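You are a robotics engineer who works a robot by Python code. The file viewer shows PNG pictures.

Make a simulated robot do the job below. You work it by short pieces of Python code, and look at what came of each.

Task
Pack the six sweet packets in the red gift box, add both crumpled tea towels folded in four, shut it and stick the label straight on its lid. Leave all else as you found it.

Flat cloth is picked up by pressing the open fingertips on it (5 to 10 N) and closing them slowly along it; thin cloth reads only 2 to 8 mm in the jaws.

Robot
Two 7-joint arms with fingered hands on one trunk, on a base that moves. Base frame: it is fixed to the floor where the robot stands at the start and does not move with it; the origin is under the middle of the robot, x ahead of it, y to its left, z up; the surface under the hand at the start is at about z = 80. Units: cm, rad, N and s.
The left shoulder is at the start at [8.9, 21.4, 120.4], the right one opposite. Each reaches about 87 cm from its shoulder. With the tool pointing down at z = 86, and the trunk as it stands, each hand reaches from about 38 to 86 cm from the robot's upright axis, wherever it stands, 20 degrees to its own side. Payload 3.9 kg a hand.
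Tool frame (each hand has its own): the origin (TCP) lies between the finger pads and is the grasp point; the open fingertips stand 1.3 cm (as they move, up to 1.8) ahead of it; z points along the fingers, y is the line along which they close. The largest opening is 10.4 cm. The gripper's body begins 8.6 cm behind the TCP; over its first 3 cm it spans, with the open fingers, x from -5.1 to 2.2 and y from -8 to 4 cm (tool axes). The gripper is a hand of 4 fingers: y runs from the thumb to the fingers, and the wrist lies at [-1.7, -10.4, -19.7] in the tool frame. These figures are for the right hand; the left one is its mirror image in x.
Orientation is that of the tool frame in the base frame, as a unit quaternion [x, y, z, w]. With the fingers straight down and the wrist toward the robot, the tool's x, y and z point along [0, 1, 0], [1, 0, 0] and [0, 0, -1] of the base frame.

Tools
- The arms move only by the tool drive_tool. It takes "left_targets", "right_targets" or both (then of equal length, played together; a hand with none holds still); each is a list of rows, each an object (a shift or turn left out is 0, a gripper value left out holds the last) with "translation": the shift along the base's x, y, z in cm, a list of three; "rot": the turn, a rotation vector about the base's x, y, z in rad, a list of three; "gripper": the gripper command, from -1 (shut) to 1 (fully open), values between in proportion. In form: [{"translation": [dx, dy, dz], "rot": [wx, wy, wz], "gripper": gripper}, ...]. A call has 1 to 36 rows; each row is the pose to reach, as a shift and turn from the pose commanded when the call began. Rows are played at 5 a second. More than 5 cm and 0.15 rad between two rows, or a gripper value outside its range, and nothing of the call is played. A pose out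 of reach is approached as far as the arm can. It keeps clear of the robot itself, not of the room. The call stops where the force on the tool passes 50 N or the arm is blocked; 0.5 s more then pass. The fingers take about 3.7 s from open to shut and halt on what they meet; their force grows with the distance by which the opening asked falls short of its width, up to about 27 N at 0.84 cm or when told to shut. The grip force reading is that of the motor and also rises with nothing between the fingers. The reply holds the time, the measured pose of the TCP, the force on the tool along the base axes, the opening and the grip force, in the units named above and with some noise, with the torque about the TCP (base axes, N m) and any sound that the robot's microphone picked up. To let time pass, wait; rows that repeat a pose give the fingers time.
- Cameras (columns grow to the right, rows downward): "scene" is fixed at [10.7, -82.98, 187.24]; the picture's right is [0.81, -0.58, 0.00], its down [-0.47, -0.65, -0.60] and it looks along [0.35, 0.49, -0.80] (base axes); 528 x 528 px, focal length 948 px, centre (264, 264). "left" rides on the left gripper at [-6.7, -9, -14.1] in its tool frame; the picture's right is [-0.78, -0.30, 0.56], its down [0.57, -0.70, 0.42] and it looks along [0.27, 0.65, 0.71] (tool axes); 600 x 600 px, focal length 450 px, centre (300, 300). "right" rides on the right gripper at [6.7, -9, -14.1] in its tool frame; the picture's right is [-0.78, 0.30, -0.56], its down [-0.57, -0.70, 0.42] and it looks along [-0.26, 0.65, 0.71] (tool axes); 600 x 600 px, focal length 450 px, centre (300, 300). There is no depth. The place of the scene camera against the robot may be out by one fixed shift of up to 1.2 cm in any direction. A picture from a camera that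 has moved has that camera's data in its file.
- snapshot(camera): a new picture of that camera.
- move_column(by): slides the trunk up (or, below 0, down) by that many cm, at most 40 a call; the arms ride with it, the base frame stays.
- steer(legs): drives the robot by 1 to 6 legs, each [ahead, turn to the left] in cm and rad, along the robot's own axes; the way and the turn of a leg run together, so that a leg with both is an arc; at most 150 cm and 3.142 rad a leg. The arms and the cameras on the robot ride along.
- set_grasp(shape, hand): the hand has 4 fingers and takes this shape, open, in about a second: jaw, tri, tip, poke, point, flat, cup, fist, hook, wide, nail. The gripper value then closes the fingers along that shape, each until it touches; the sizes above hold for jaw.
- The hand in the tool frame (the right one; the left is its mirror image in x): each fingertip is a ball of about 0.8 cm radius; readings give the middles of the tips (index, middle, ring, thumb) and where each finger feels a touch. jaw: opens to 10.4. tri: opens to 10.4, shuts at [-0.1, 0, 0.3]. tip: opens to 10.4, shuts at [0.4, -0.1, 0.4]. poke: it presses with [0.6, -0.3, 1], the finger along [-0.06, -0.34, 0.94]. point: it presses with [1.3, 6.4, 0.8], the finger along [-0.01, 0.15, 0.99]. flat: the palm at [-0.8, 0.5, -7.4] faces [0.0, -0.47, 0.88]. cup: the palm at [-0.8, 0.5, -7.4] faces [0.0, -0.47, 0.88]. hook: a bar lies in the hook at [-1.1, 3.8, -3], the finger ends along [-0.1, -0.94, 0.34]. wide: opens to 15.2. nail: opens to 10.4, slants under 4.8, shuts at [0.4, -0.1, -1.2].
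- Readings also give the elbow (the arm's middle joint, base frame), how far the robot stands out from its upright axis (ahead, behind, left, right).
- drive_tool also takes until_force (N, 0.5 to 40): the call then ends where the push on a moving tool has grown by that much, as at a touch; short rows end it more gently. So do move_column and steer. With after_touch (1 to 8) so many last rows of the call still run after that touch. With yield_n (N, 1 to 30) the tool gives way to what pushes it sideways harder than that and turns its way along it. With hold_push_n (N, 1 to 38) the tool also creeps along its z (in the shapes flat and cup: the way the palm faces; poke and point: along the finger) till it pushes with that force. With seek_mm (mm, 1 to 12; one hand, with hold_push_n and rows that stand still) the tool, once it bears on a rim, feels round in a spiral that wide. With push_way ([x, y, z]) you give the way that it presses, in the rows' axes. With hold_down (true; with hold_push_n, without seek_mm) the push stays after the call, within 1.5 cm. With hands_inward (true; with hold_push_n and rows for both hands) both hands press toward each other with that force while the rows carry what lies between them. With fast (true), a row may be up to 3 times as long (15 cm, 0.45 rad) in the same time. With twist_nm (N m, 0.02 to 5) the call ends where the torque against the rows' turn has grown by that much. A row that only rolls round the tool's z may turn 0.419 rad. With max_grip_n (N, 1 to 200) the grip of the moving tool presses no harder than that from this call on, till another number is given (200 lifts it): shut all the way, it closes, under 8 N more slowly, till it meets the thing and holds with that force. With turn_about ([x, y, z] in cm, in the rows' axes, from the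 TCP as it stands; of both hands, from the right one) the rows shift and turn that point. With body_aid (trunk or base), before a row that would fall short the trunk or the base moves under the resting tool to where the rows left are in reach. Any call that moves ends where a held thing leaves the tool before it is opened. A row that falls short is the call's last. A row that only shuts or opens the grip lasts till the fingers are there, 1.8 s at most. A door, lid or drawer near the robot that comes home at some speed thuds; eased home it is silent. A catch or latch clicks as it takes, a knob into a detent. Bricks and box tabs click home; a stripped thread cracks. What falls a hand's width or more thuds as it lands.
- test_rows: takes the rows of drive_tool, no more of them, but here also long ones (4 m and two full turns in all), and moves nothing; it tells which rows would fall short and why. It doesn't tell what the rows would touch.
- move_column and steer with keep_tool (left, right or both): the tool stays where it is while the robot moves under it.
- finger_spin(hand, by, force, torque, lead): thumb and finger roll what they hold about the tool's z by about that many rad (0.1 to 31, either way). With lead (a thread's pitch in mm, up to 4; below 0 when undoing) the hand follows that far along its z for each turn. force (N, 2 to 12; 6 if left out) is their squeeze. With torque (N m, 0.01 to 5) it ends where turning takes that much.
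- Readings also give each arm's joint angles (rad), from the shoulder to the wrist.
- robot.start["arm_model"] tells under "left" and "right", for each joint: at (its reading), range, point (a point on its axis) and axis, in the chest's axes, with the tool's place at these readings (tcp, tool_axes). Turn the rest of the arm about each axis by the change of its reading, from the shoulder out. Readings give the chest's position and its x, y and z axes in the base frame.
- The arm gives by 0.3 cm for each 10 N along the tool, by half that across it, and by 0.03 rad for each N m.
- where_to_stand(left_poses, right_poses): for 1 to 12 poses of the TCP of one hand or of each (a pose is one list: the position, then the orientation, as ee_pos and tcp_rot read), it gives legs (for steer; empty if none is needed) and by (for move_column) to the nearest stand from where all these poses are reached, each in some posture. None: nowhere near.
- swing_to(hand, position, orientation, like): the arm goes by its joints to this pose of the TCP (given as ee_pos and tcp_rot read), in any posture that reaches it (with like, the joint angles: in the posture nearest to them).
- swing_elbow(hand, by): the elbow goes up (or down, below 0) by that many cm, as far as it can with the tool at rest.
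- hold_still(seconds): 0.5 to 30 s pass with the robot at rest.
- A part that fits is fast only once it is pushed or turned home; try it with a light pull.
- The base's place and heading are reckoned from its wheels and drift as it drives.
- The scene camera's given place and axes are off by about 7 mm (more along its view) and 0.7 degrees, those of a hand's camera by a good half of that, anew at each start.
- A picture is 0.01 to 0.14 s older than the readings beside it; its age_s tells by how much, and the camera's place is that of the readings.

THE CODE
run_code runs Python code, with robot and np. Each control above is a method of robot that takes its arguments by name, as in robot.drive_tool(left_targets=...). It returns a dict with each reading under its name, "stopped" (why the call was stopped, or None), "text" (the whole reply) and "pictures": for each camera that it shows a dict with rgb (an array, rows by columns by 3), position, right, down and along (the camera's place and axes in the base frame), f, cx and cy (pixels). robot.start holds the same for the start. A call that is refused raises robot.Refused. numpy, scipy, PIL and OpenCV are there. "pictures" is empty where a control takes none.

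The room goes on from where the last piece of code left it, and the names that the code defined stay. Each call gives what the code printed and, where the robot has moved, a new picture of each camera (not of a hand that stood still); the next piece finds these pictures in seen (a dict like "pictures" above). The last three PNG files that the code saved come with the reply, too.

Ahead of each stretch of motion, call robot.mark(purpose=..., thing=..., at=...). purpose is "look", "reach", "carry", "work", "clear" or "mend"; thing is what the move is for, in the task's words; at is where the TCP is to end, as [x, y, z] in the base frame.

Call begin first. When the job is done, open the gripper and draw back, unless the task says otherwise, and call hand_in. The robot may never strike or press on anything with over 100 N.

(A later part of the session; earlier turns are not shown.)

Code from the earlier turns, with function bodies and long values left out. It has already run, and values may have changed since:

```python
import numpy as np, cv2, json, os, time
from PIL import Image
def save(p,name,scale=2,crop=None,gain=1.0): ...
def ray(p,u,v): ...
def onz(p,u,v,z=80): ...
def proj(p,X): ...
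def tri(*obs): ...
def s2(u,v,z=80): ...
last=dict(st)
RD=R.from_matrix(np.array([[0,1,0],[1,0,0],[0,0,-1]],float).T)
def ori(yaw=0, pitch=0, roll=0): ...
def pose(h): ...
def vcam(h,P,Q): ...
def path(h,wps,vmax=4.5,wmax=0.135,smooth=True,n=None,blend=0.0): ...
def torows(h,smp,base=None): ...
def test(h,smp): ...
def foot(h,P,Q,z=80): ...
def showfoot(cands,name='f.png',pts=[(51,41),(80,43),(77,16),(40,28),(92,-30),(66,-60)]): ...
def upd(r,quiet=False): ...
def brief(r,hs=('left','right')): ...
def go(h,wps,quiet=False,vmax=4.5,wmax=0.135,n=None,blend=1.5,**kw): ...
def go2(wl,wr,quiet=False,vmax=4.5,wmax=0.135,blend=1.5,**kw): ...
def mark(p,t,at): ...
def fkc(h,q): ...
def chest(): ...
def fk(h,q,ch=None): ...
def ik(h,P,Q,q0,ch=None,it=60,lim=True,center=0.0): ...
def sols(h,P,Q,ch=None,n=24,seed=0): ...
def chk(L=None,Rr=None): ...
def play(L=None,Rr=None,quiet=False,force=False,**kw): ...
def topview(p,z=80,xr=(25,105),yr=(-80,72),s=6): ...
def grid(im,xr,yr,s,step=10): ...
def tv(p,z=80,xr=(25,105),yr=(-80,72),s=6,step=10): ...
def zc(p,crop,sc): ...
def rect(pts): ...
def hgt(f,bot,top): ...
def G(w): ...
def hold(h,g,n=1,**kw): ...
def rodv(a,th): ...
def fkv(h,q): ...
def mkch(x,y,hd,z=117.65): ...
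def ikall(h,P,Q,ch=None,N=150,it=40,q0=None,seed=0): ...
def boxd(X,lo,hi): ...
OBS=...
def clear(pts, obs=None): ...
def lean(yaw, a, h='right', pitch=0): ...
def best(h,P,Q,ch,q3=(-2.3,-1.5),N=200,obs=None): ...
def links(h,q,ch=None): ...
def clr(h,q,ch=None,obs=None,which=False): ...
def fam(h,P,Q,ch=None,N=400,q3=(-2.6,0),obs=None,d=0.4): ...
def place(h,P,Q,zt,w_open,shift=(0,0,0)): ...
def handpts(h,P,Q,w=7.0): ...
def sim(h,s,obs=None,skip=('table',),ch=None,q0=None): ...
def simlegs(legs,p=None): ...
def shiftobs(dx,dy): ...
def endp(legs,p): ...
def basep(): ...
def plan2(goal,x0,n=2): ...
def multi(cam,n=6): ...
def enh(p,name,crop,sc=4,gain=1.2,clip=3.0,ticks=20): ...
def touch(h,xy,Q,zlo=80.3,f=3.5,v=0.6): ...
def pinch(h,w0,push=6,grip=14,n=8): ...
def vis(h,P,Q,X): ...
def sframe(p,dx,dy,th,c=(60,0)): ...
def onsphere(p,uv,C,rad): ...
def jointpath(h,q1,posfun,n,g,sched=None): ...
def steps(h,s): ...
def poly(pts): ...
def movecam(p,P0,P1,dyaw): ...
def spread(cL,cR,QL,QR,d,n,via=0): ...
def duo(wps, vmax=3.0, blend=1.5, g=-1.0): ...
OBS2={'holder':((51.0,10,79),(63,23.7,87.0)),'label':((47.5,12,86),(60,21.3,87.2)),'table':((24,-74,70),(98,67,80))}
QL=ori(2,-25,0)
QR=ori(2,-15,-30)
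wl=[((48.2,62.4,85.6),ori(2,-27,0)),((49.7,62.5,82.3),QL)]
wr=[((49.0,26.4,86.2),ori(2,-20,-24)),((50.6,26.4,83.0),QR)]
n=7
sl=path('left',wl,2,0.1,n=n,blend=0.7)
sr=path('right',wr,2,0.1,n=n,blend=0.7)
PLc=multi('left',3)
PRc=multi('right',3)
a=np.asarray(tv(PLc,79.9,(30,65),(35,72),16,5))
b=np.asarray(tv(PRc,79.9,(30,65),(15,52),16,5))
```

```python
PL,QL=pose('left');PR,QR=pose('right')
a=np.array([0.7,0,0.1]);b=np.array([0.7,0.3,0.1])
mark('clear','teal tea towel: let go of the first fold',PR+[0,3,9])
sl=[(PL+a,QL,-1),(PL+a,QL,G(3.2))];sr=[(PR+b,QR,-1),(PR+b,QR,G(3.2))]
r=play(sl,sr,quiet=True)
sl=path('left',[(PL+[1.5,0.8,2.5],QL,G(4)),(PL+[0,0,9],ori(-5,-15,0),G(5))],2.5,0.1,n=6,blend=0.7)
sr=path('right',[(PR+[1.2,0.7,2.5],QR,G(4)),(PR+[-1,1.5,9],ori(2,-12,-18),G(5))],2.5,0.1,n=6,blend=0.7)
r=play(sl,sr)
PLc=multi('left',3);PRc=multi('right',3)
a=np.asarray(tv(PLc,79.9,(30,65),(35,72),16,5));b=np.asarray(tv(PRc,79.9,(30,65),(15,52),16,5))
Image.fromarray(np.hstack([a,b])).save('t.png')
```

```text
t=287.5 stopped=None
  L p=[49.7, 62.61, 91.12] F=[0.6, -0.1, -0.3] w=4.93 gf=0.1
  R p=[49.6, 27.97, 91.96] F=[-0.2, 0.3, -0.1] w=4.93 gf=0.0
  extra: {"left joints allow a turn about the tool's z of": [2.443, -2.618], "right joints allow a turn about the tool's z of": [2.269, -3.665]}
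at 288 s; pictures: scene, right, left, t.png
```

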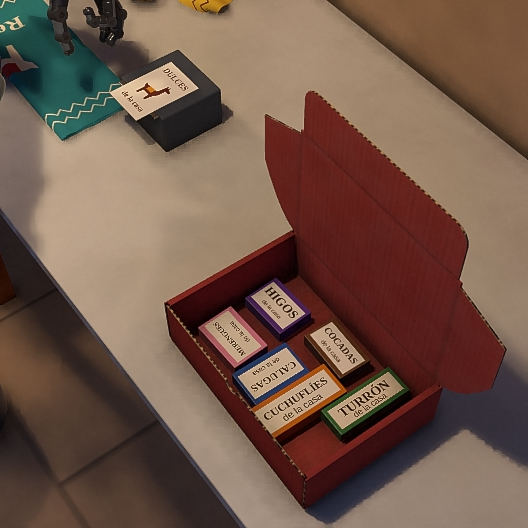

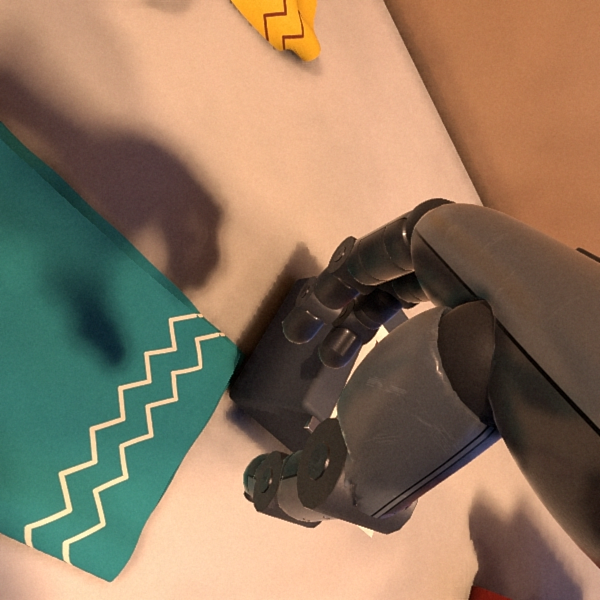

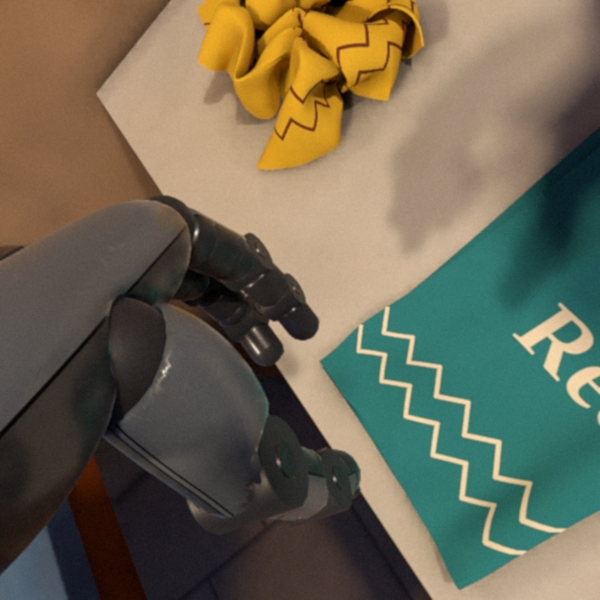

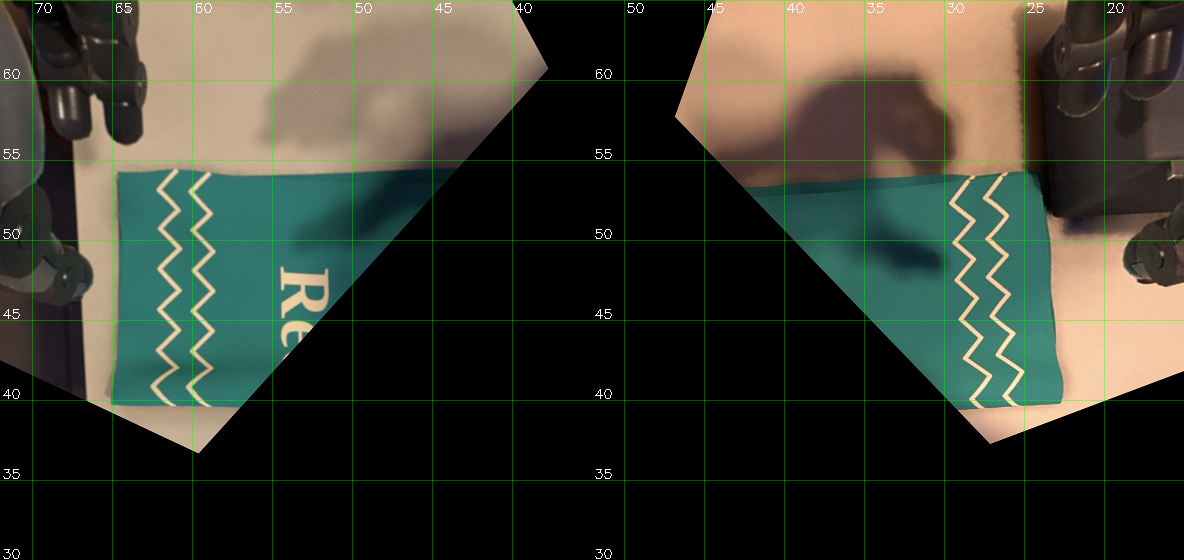

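```python
QP=ori(-88,0,0)
wl=[((48,52,95),ori(-55,-5,0),G(6.3)),((47,44.2,90),QP,G(7))]
wr=[((45,26,98),ori(8,-8,-10),G(5)),((31,7,102),ori(32,0,0),G(5))]
n=15
sl=path('left',wl,n=n);sr=path('right',wr,n=n)
print(chk(sl,sr)[1][:200]);sim('left',sl);sim('right',sr)
mark('reach','teal tea towel: its middle, for the second fold',(47,44.2,81.3))
r=play(sl,sr)
PL2=multi('left',3);PR2=multi('right',3)
a=np.asarray(tv(PL2,79.9,(30,65),(15,60),14,5));b=np.asarray(tv(PR2,79.9,(30,65),(15,60),14,5))
Image.fromarray(np.hstack([a,b])).save('t.png')
```

```text
right hand would fall short: row 10, 11, 12, 13 (row 10: joint 4, 6 at its end (1 is at the shoulder); short by 1.2 cm and 0.017 rad; another posture of the arm reaches the last pose; with body_aid th
sim: n=15 ikfail=0 arm 20.3 (table1 row 14) hand 14.8 (holder row 14) qend=[ 0.84  0.54 -0.79  1.74  1.33 -1.29 -0.52]
sim: n=15 ikfail=6 arm 18.0 (table0 row 0) hand 5.4 (holder row 0) qend=[-0.43  0.82  0.85  2.47  1.5  -1.62 -0.21]
Traceback (most recent call last):
  File "code113", line 8, in <module>
    r=play(sl,sr)
  File "code8", line 12, in play
    if not ok: raise RuntimeError('not played: '+t)
               ^^^^^^^^^^^^^^^^^^^^^^^^^^^^^^^^^^^^
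RuntimeError: not played: right hand would fall short: row 10, 11, 12, 13 (row 10: joint 4, 6 at its end (1 is at the shoulder); short by 1.2 cm and 0.017 rad; another posture of the arm reaches the last pose; with body_aid the robot looks for a place from which the rows are in reach)
left fingertips at the last pose, as now bent (base frame): [[46.1, 40.9, 89.6], [48.2, 40.9, 89.6], [49.9, 45.0, 95.4], [46.8, 47.5, 89.7]]
right fingertips at the last pose, as now bent (base frame): [[33.2, 9.6, 101.6], [34.4, 7.8, 101.7], [32.0, 4.1, 107.5], [28.2, 5.3, 101.7]]
at 288 s; pictures: scene
```

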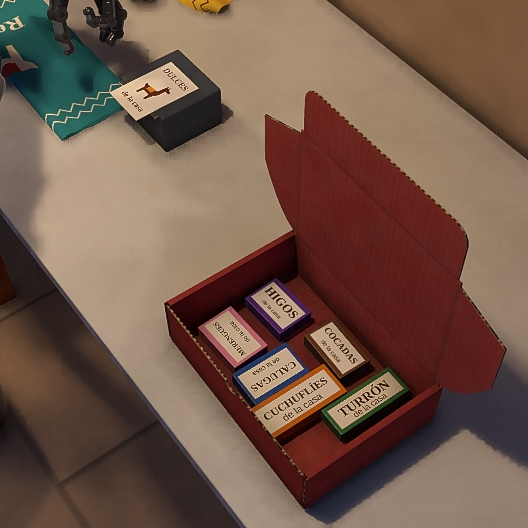

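```python
for cand in [((35,3,98),ori(25,0,0)),((37,4,98),ori(25,0,0)),((38,4,98),ori(15,0,0))]:
    wr=[((46,25,96),ori(8,-8,-10),G(5)),(cand[0],cand[1],G(5))]
    sr=path('right',wr,n=n)
    ok,t=chk(sl,sr);print(ok,t[:150]);sim('right',sr)
    if ok: break
mark('reach','teal tea towel: its middle, for the second fold',(47,44.2,81.3))
r=play(sl,sr)
PL2=multi('left',3);PR2=multi('right',3)
a=np.asarray(tv(PL2,79.9,(30,65),(15,60),14,5));b=np.asarray(tv(PR2,79.9,(30,65),(15,60),14,5))
Image.fromarray(np.hstack([a,b])).save('t.png')
```

```text
True every row is in reach
left fingertips at the last pose, as now bent (base frame): [[46.1, 40.9, 89.6], [48.2, 40.9, 89.6], [49.9, 45.0, 95.4], [46.8, 
sim: n=15 ikfail=0 arm 18.0 (table0 row 0) hand 5.2 (holder row 0) qend=[-0.43  0.86  0.71  2.31  1.35 -1.48 -0.22]
t=291.0 stopped=None
  L p=[46.93, 44.13, 89.96] F=[0.4, -0.2, 0.0] w=6.82 gf=0.1
  R p=[34.95, 3.07, 97.98] F=[-0.4, 0.3, -0.2] w=4.93 gf=0.0
  extra: {"left joints allow a turn about the tool's z of": [2.618, -2.094], "right joints allow a turn about the tool's z of": [2.618, -3.142]}
at 291 s; pictures: scene, right, left, t.png
```

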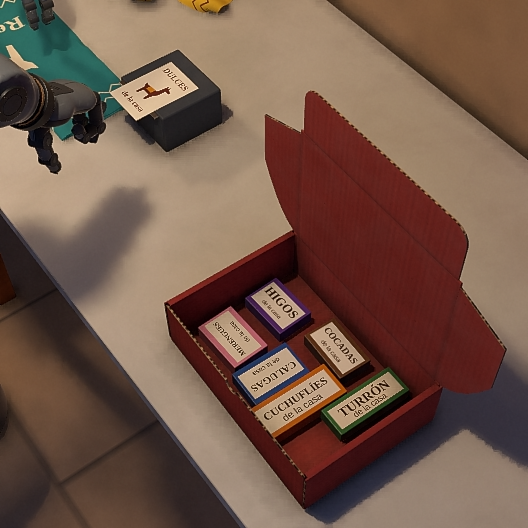

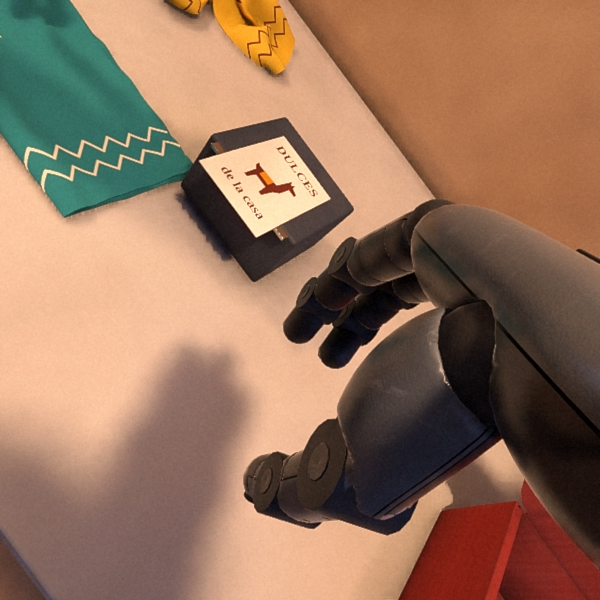

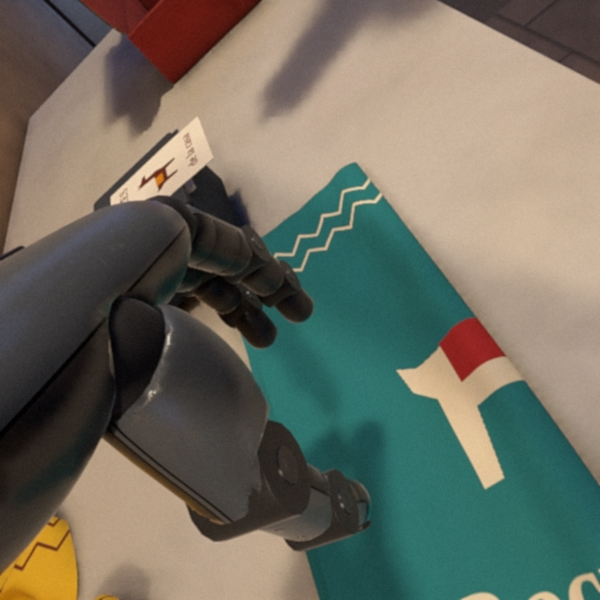

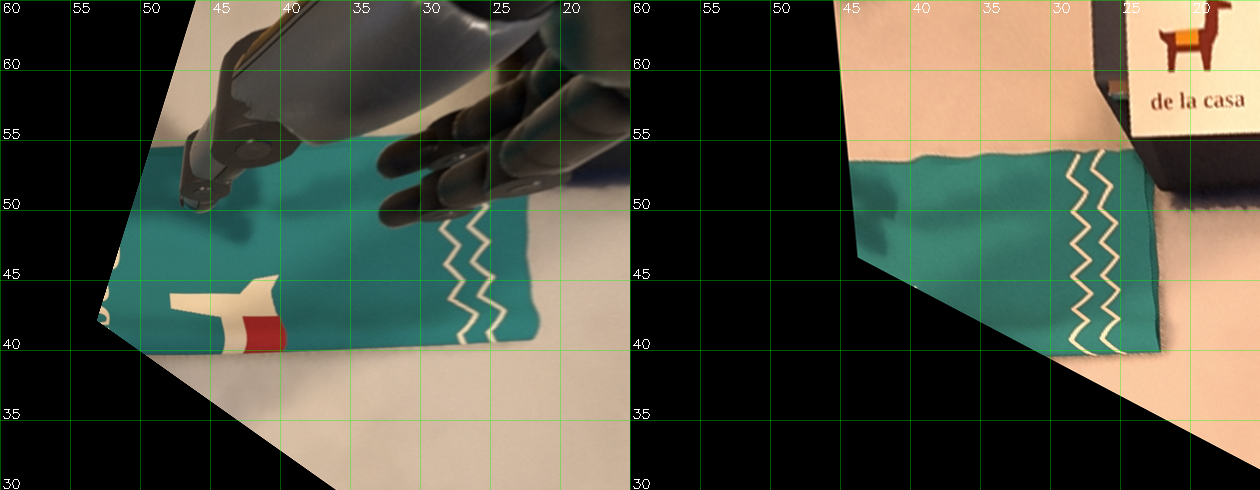

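```python
mark('reach','teal tea towel: pinch its middle',(46.9,43.7,81.3))
r=go('left',[((46.9,43.7,83.2),QP,G(7))],vmax=3,quiet=True)
r=touch('left',(46.9,43.7),QP,zlo=80.5)
r=pinch('left',7,push=6,grip=20,n=14)
PL2=multi('left',3);PR2=multi('right',3)
b=np.asarray(tv(PR2,79.9,(30,65),(15,60),14,5))
Image.fromarray(b).save('t.png')
```

```text
t=293.9 stopped=stopped in row 5 (left hand): the force on the tool changed by as much as was asked; the commanded pose now lies on the row's line, as far along as the tool got
  L p=[46.92, 43.66, 81.77] F=[0.5, 0.2, 1.5] w=6.82 gf=0.0
  extra: {"left joints allow a turn about the tool's z of": [2.443, -2.443], 'stopped in row 5 (left hand)': "the force on the tool changed by as much as was asked; the commanded pose now lies on the row's line, as far along as the tool got"}
t=301.0 stopped=None
  L p=[46.89, 43.55, 81.66] F=[-0.5, -1.4, 7.4] w=0.93 gf=20.1
  extra: {'left_mean force': [0.11, -0.7, 5.72], 'right_mean force': [-0.37, 0.07, -0.19], "left joints allow a turn about the tool's z of": [2.443, -2.443]}
  tips [[-0.88, 1.19, 0.19], [1.14, 1.08, 0.25], [2.93, -0.46, -6.33], [-0.09, -0.6, 0.06]]
at 301 s; pictures: scene, left, t.png
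```

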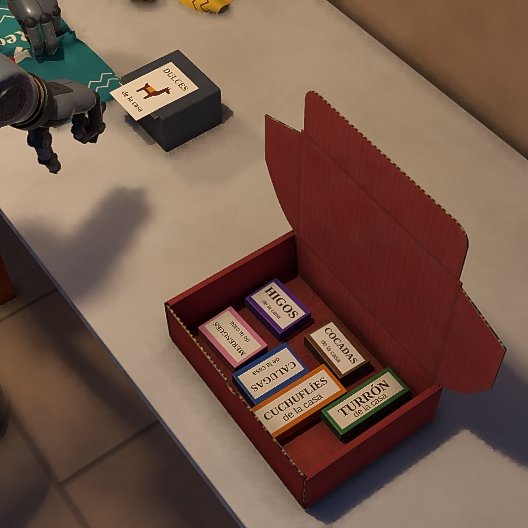

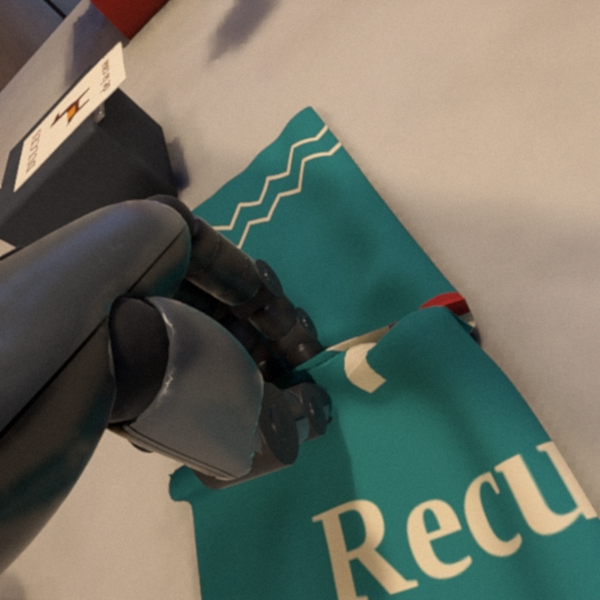

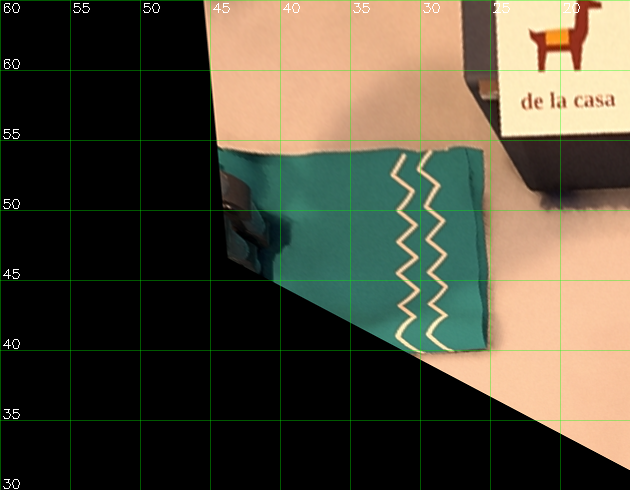

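```python
mark('work','teal tea towel: second fold, by lifting its middle',(46.9,43.7,104))
r=go('left',[((46.9,43.7,85),QP,-1),((46.9,43.7,104),QP,-1)],vmax=2.2)
PL2=multi('left',2);PR2=multi('right',2)
```

```text
t=303.8 stopped=None
  L p=[46.9, 43.85, 103.66] F=[0.4, -0.4, -0.7] w=0.7 gf=20.4
  extra: {"left joints allow a turn about the tool's z of": [2.443, -3.491]}
at 305 s; pictures: scene, left
```

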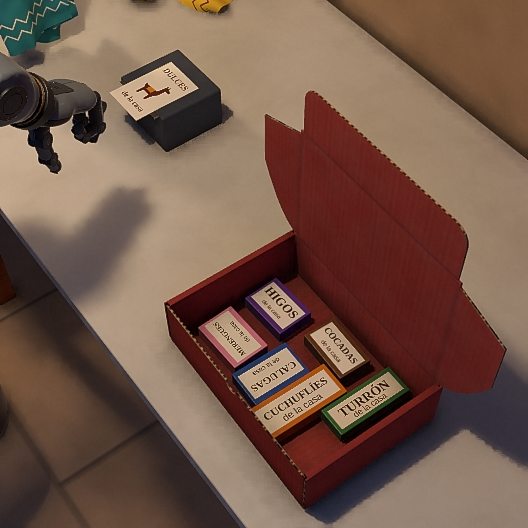

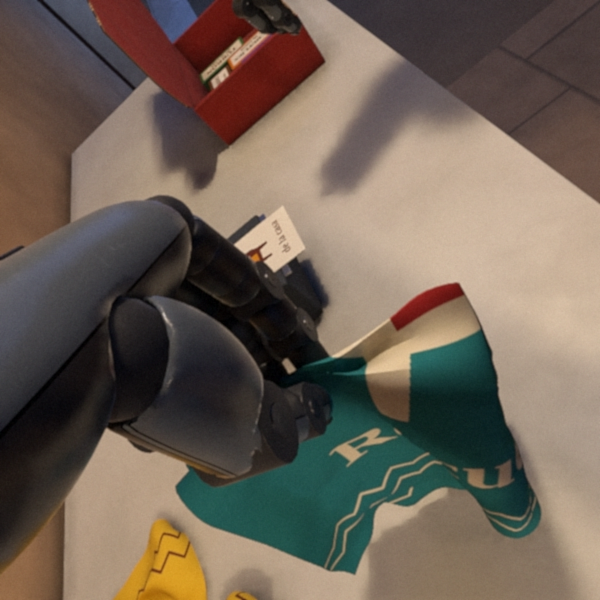

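```python
PL2=multi('left',4);PR2=multi('right',4);S=multi('scene',6)
a=enh(S,None,(0,0,130,90),sc=7,gain=1.3,clip=2);b=enh(PR2,None,(0,0,260,180),sc=3.5,gain=1.3,clip=2)
Image.fromarray(np.vstack([a,b])).save('a.png')
enh(PL2,'b.png',(150,250,600,600),sc=2.4,gain=1.4,clip=2)
```

```text
at 305 s; pictures: a.png, b.png
```

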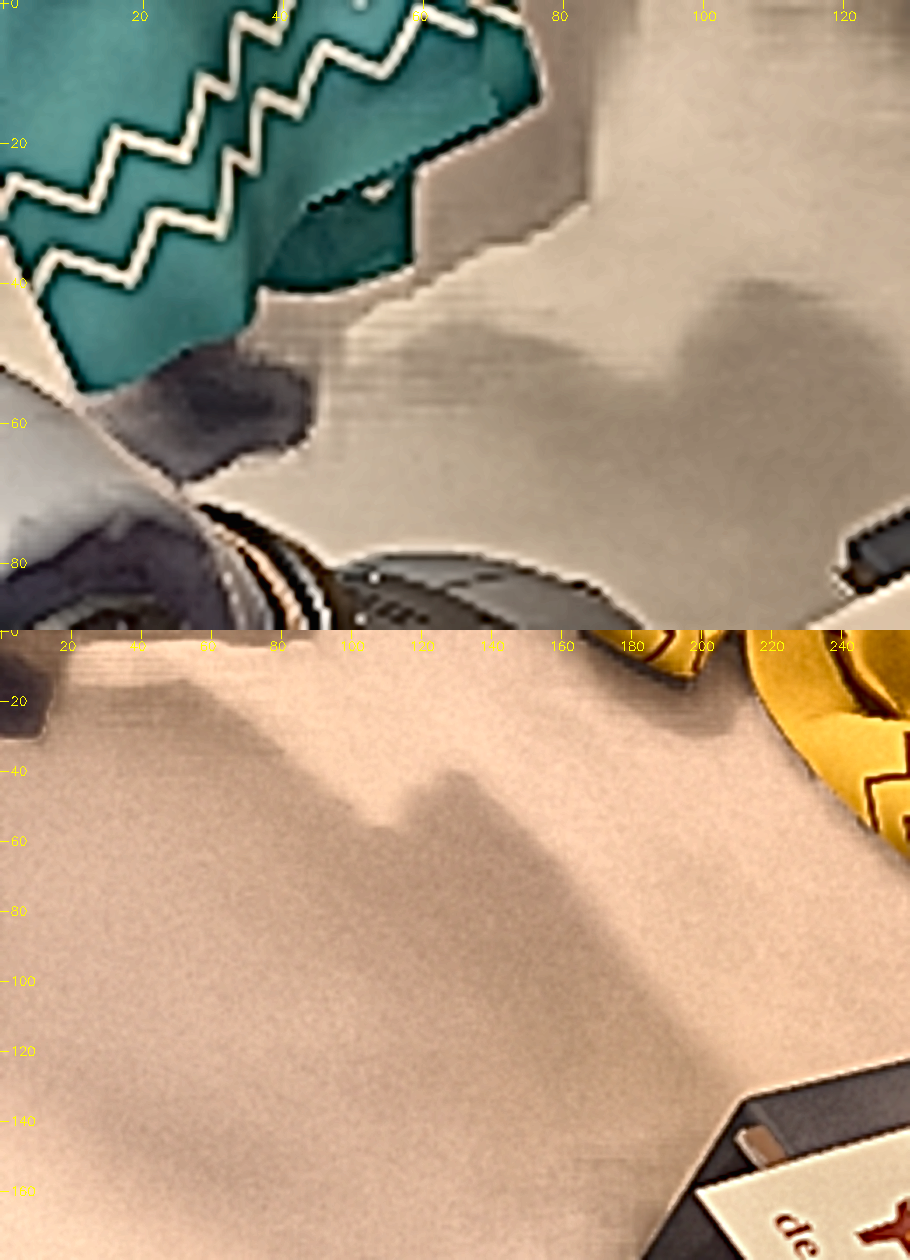

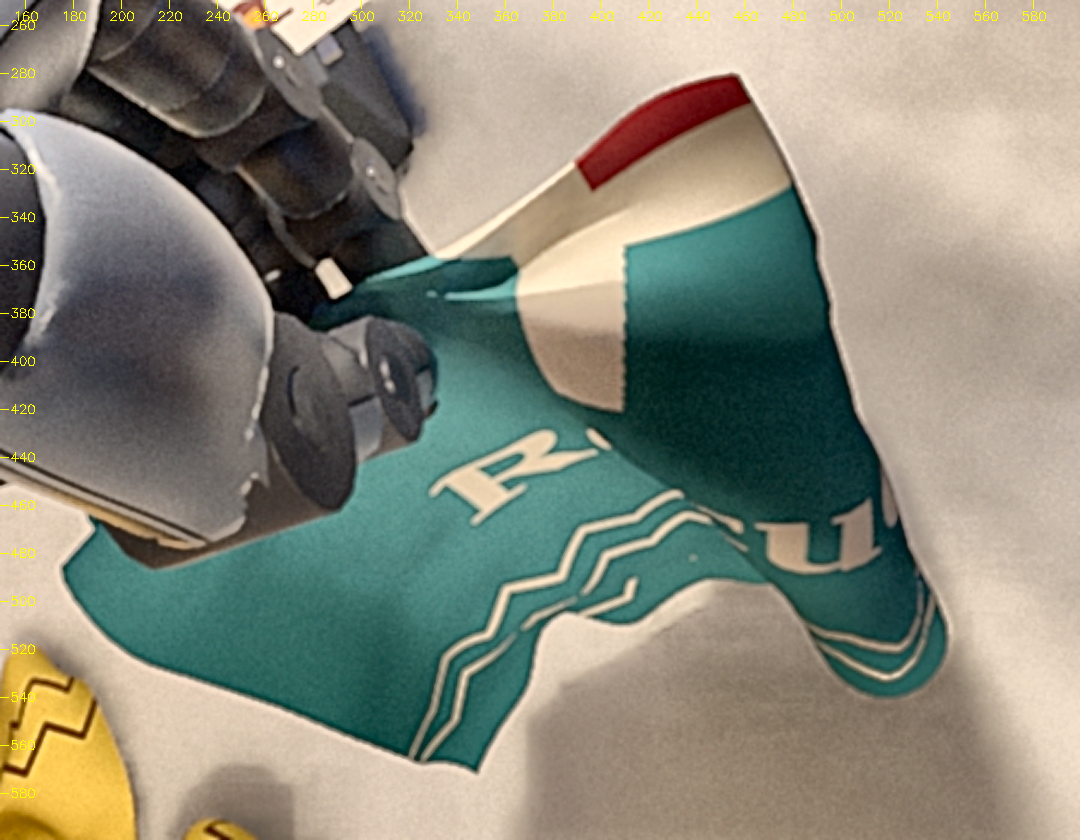

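```python
for uv in [(348,570),(375,505),(410,510),(445,490),(470,492),(520,540),(545,515)]: print(uv,onz(PL2,*uv,85.5).round(1))
for uv,z in [((176,487),100),((176,487),98),((457,281),102),((457,281),104)]: print(uv,onz(PL2,*uv,z).round(1))
S2=sframe(S,-4.1,1.4,0.8)
for uv in [(12,55),(36,45),(45,29),(71,16),(77,13),(59,37),(37,41)]: print(uv,onz(S2,*uv,85.5).round(1))
print(basep(),last['chest position'])
legs=[[5,-1.24],[27,0]]
o=simlegs(legs)
```

```text
(348, 570) [56.4 47.  85.5]
(375, 505) [52.8 44.1 85.5]
(410, 510) [50.5 45.4 85.5]
(445, 490) [47.7 45.2 85.5]
(470, 492) [46.3 46.  85.5]
(520, 540) [45.  49.4 85.5]
(545, 515) [43.  48.8 85.5]
(176, 487) [ 57.3  42.6 100. ]
(176, 487) [59.3 41.5 98. ]
(457, 281) [ 39.6  42.4 102. ]
(457, 281) [ 39.7  43.7 104. ]
(12, 55) [42.  38.1 85.5]
(36, 45) [46.3 38.1 85.5]
(45, 29) [49.3 40.9 85.5]
(71, 16) [54.4 41.4 85.5]
(77, 13) [55.6 41.5 85.5]
(59, 37) [50.2 37.7 85.5]
(37, 41) [46.8 38.9 85.5]
(np.float64(-6.04), np.float64(45.45), np.float64(0.05222564845653678)) [-6.04, 45.45, 118.0]
  -> -2.1 42.9 -68
  -> 8.0 17.9 -68
  leg clearance 67.28457119015363
  leg clearance 5.1705110191891075
at 305 s; pictures: none, as the robot has not moved
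```

```python
legs=[[-2,-0.61],[-1,-0.63],[28,0]]
e=endp(legs,basep());print(e,np.degrees(e[2]))
ch=mkch(e[0],e[1],np.degrees(e[2]),118)
e1=endp(legs[:1],basep())
def rel(P,b): 
    d=np.array(P[:2])-b[:2];c,s=np.cos(b[2]),np.sin(b[2]);return np.array([c*d[0]+s*d[1],-s*d[0]+c*d[1]])
def wor(r,b):
    c,s=np.cos(b[2]),np.sin(b[2]);return b[:2]+np.array([c*r[0]-s*r[1],s*r[0]+c*r[1]])
r1=rel((46.9,43.8),e1);print(r1,wor(r1,endp(legs[:2],basep())),wor(r1,e))
for P,Q in [((44,-11,109),ori(-88)),((45,-18,103),ori(-88)),((45.5,-28,96),ori(-88)),((46.5,-37,89),ori(-88)),((46.8,-41.5,84.7),ori(-88)),((46.8,-41.5,84.7),ori(-88,-10))]:
    q,m,pts=ikall('left',P,Q,ch);c,nm=clr('left',q,ch,OBS,True) if len(q) else ([0],[0])
    print(P,len(q),m.max() if len(q) else None,np.max(c),np.min(c))
q,m,pts=ikall('left',(46.9,43.8,109),ori(-52),mkch(e1[0],e1[1],np.degrees(e1[2]),118));print(len(q),m.max())
print(wor(rel(pose('right')[0],np.array(basep())),e))
```

```text
[ 1.89 20.72 -1.19] -68.0544573573286
[47.67 27.21] [34.48 12.65] [ 44.94 -13.32]
(44, -11, 109) 41 0.09650258092544606 16.183254389263386 6.8058706878716295
(45, -18, 103) 63 0.27125390804601013 8.507737846228125 5.518896612876165
(45.5, -28, 96) 73 0.5859778959828499 4.8739629478968025 -0.8532055549673911
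(46.5, -37, 89) 73 1.0048012373378112 3.8736923011664315 -2.0641354012122095
(46.8, -41.5, 84.7) 91 1.1819386214324208 3.5738015481386354 -2.359328417870235
(46.8, -41.5, 84.7) 88 0.9634573633819382 3.477385962139013 -2.296459104129899
55 0.16849941040012828
[-24.85 -31.83]
at 305 s; pictures: none, as the robot has not moved
```

```python
mark('carry','teal tea towel: to the gift box',(44,-11,108))
r=go('left',[((46.5,43,108),ori(-56),-1)],vmax=2.5,wmax=0.1,quiet=True)
r=upd(robot.steer(legs=[[-2,-0.61]],keep_tool='left'));print(r['stopped'],basep())
assert not r['stopped']
r=upd(robot.steer(legs=[[-1,-0.63],[26.5,0]]));print(r['stopped'],basep())
print(pose('left')[0],(pose('left')[1]*RD.inv()).as_euler('ZYX',degrees=True),last['left_joint angles'],last['left_elbow'])
PL2=multi('left',3);S=multi('scene',4)
S2=sframe(S,-4.1,1.4,0.8)
a=np.asarray(tv(PL2,87.8,(25,65),(-55,-5),14,5));b=np.asarray(tv(S2,87.8,(25,65),(-55,-5),14,5))
Image.fromarray(np.hstack([a,b])).save('t.png')
```

```text
t=313.2 stopped=None
  L p=[46.44, 42.79, 107.98] F=[0.2, -0.6, -0.6] w=0.7 gf=20.5
  R p=[1.01, -12.25, 97.99] F=[-0.7, 0.5, -0.2] w=4.93 gf=0.1
None (np.float64(-8.08), np.float64(45.98), np.float64(-0.5630937623856362))
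t=317.3 stopped=None
  L p=[43.61, -12.83, 107.91] F=[-0.2, -0.5, -0.6] w=0.7 gf=19.8
  R p=[-25.44, -30.94, 97.92] F=[-0.1, 0.4, 0.1] w=4.93 gf=0.0
None (np.float64(1.27), np.float64(21.61), np.float64(-1.1872444057922478))
[ 43.61 -12.83 107.91] [-91.83   0.12   0.11] [0.244, 1.134, 0.164, 2.389, 1.278, -1.566, 0.401] [51.62, 25.9, 107.5]
at 319 s; pictures: scene, right, left, t.png
```

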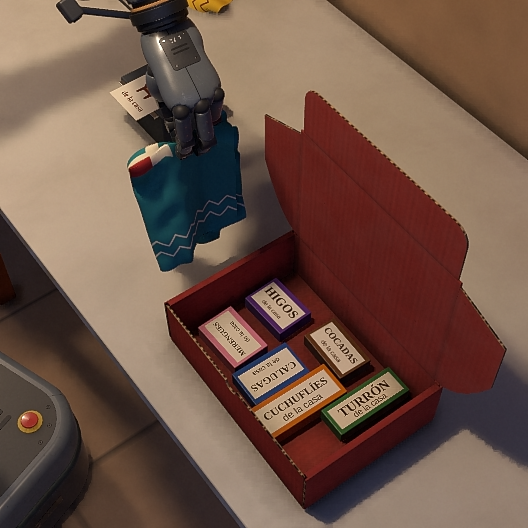

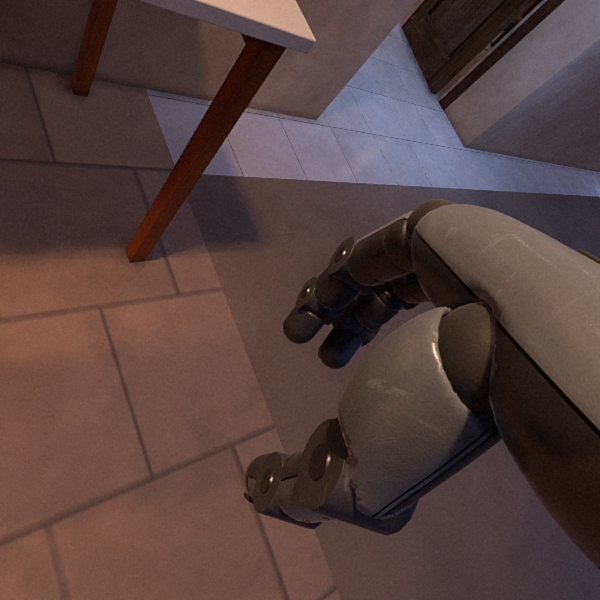

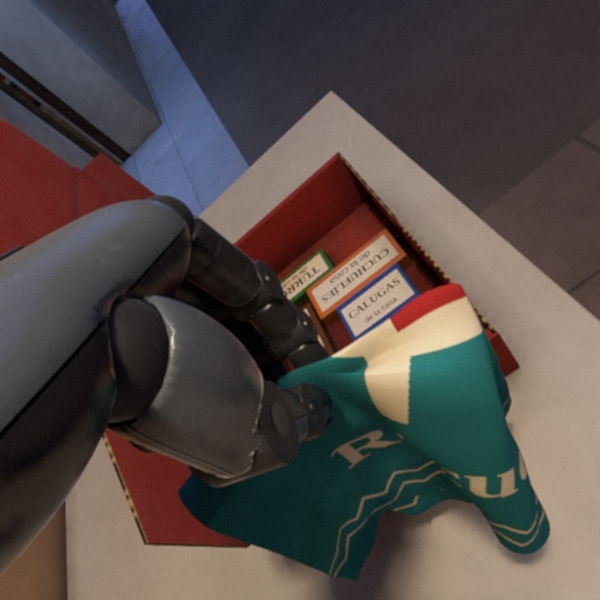

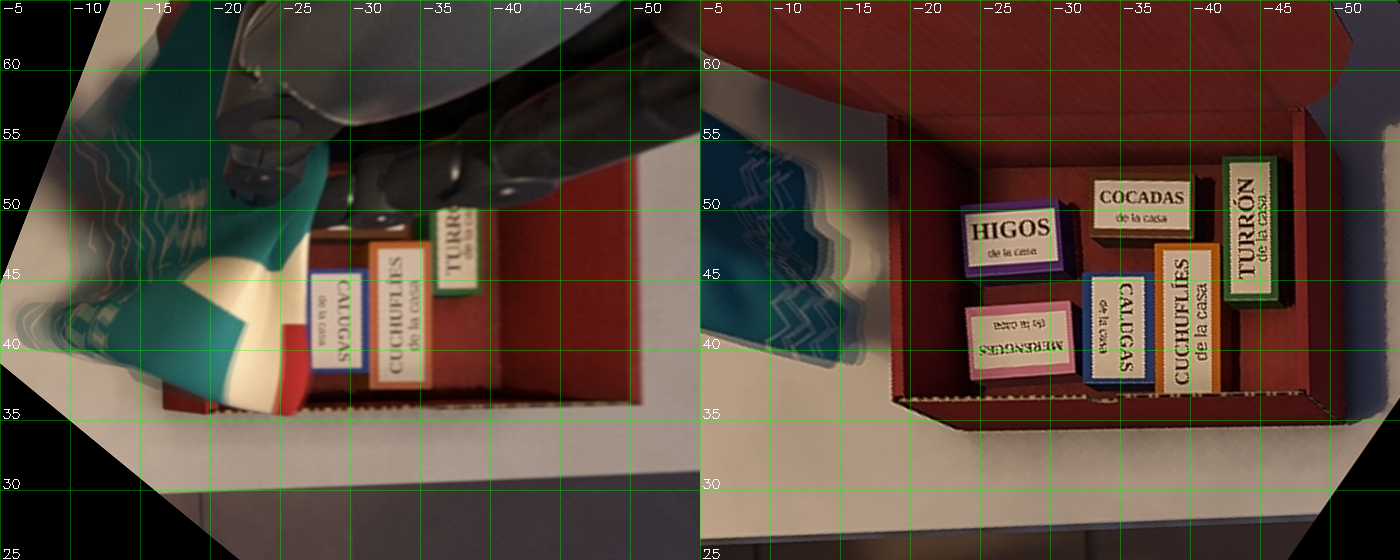

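```python
P,Q=pose('left')
tips=P+Q.apply(np.array(last['left_fingertips']))
im=enh(S,None,(140,90,260,200),sc=8,gain=1.6,clip=2)
for t in tips:
    u,v=proj(S2,t)[:2];cv2.circle(im,(int((u-140+0.5)*8),int((v-90+0.5)*8)),int(0.8*948/112*8),(0,255,0),1)
Image.fromarray(im).save('a.png')
OBS['lid']=((55.5,-50.5,80),(57,-19.5,115));OBS['flaps']=((55.5,-57,88),(57,-13,106));OBS['box']=((35.5,-50.3,80),(56.5,-19.6,87.9))
QB=ori(-89)
s=path('left',[((44,-14,102.5),QB,-1),((44.6,-21.5,100.5),QB),((45.2,-30,95.5),QB),((45.8,-38.3,89.2),QB),((46,-42,84.9),QB)],vmax=2.2,blend=1.2)
print(test('left',s)[:200]);sim('left',s,skip=('table','box'))
```

```text
every row is in reach
left fingertips at the last pose, as now bent (base frame): [[45.2, -43.1, 84.5], [47.1, -42.9, 84.6], [49.0, -41.4, 91.3], [45.9, -41.3, 84.8]]
sim: n=19 ikfail=0 arm 3.8 (lid4 row 18) hand 4.3 (lid row 18) qend=[ 0.9   0.53 -0.69  1.07  0.85 -0.96  0.15]
at 321 s; pictures: scene, a.png
```

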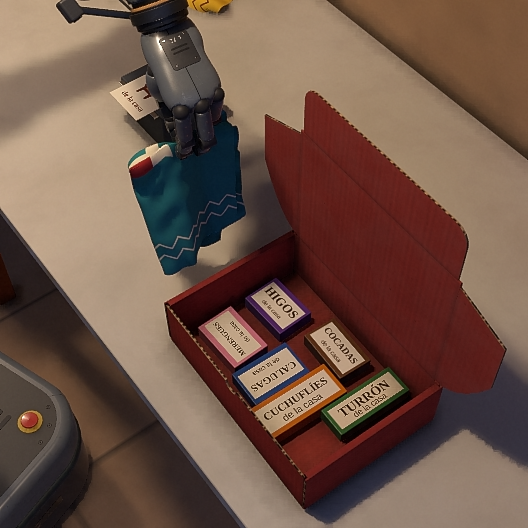

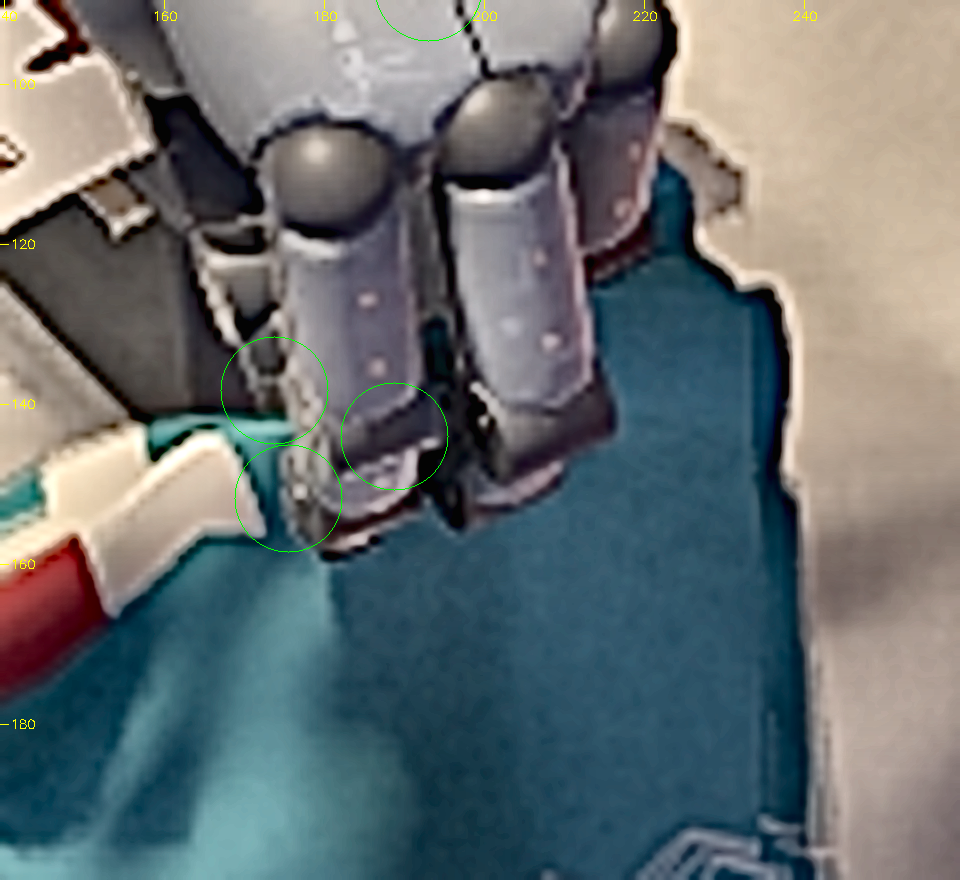

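```python
s=path('left',[((44,-13.5,102.5),QB,-1),((44.4,-21,100.5),QB),((45,-29.5,95.5),QB),((45.5,-37.5,89.5),QB)],vmax=2.0,blend=1.2)
mark('carry','teal tea towel: lay it in the gift box',(45.8,-41.3,84.9))
r=play(s)
PL2=multi('left',3);S=multi('scene',4)
enh(S,'a.png',(130,180,470,520),sc=3,gain=1.5,clip=1.5)
```

```text
t=324.9 stopped=None
  L p=[45.43, -37.43, 89.59] F=[0.0, -0.4, -0.2] w=0.7 gf=20.3
  extra: {"left joints allow a turn about the tool's z of": [1.047, -1.92]}
at 325 s; pictures: scene, left, a.png
```

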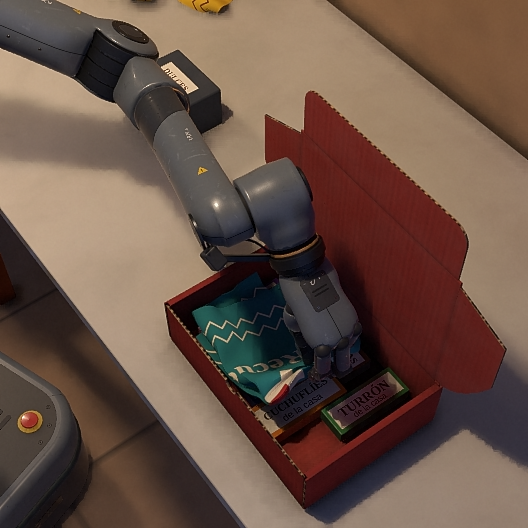

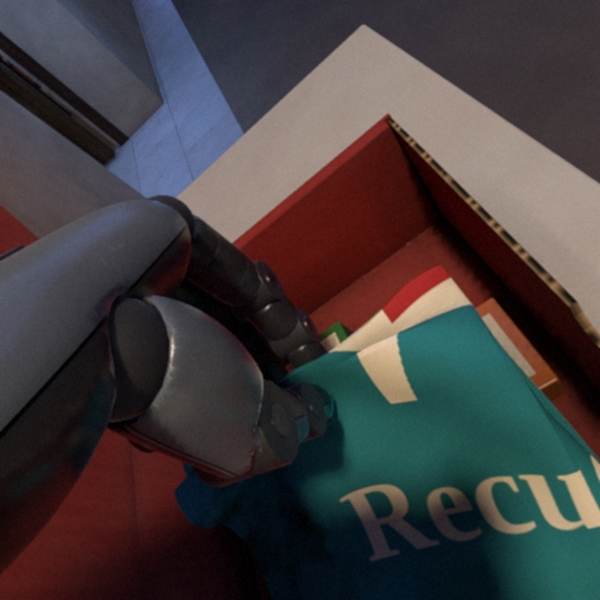

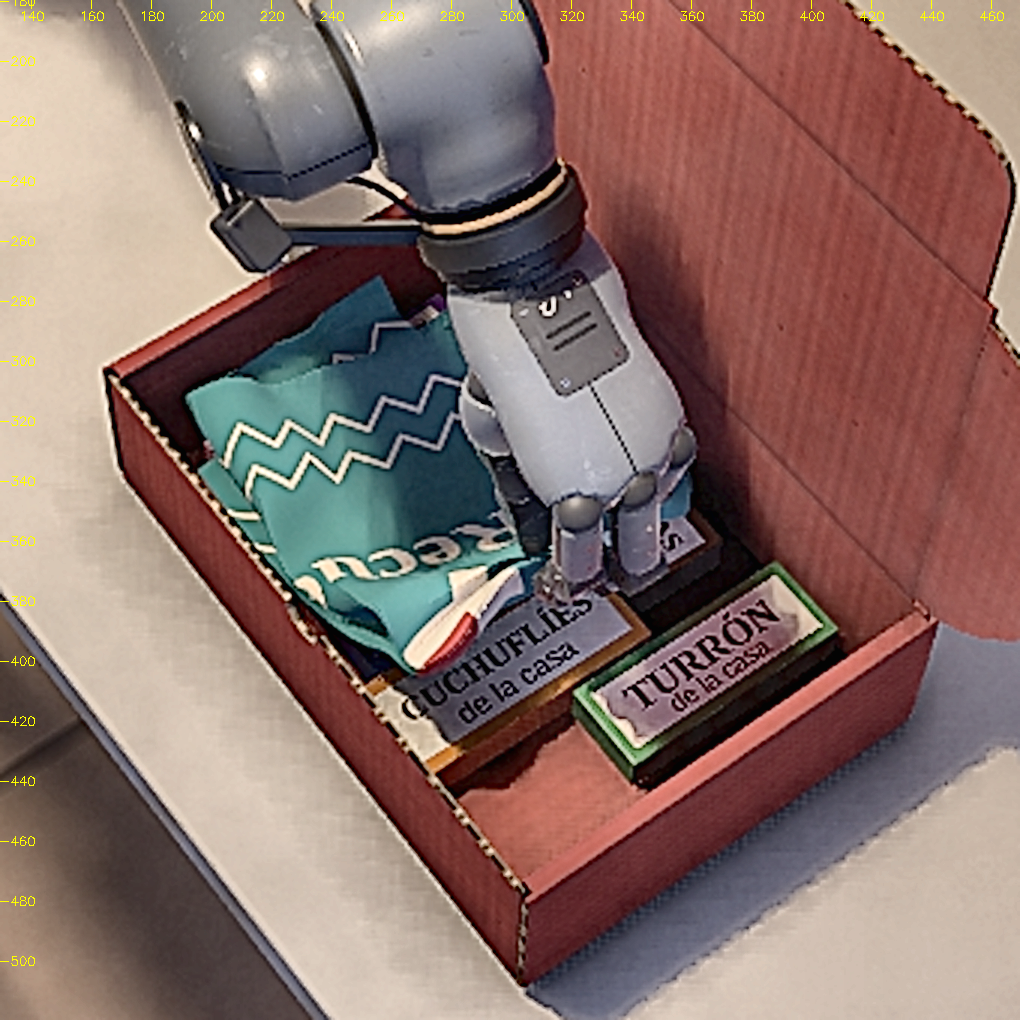

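```python
for uv in [(388,115),(240,238),(590,322)]: print(onz(PL2,*uv,87.9).round(1))
S2=sframe(S,-5.0,1.2,0.8)
a=np.asarray(tv(PL2,87.9,(30,62),(-55,-15),16,5));b=np.asarray(tv(S2,83,(30,62),(-55,-15),16,5))
Image.fromarray(np.hstack([a,b])).save('t.png')
```

```text
[ 35.9 -50.2  87.9]
[ 46.8 -50.   87.9]
[ 35.7 -34.7  87.9]
at 325 s; pictures: t.png
```

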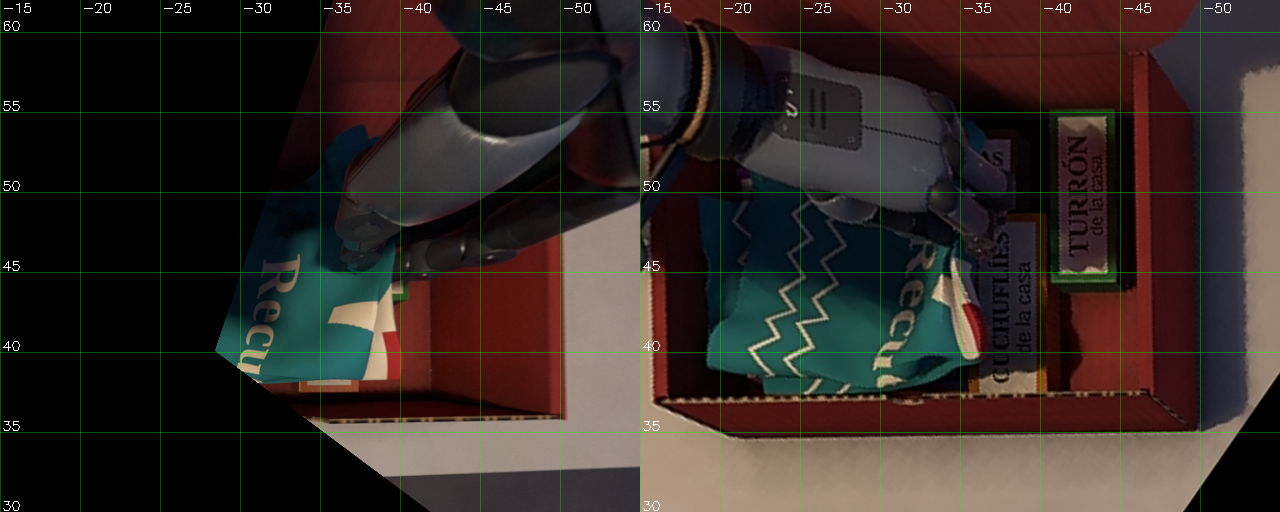

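```python
mark('carry','teal tea towel: lay it in the gift box',(46.7,-42.6,84.6))
r=go('left',[((46.5,-41.2,86.6),QB,-1),((46.7,-42.6,84.6),QB,-1)],vmax=1.6,blend=0.7,until_force=4)
P,Q=pose('left')
mark('clear','teal tea towel',(45,-36,101))
r=play([(P+[0,0.4,0.1],Q,G(2.2)),(P+[0,0.6,0.3],Q,G(3.2))],quiet=True)
r=go('left',[(P+[0,0.3,4],Q,G(3.6)),(P+[0,0.5,8],Q,G(4)),((44.5,-28,103),ori(-88),G(5))],vmax=3.0)
PL2=multi('left',3);S=multi('scene',4)
enh(S,'a.png',(130,180,470,520),sc=3,gain=1.5,clip=1.5)
```

```text
t=328.3 stopped=None
  L p=[46.77, -42.56, 84.6] F=[-0.1, -0.2, 0.2] w=0.7 gf=20.3
  extra: {"left joints allow a turn about the tool's z of": [0.349, -1.396]}
t=331.6 stopped=None
  L p=[44.57, -27.9, 103.02] F=[0.1, -0.7, -0.2] w=4.93 gf=0.0
  extra: {"left joints allow a turn about the tool's z of": [2.094, -2.967]}
at 332 s; pictures: scene, left, a.png
```

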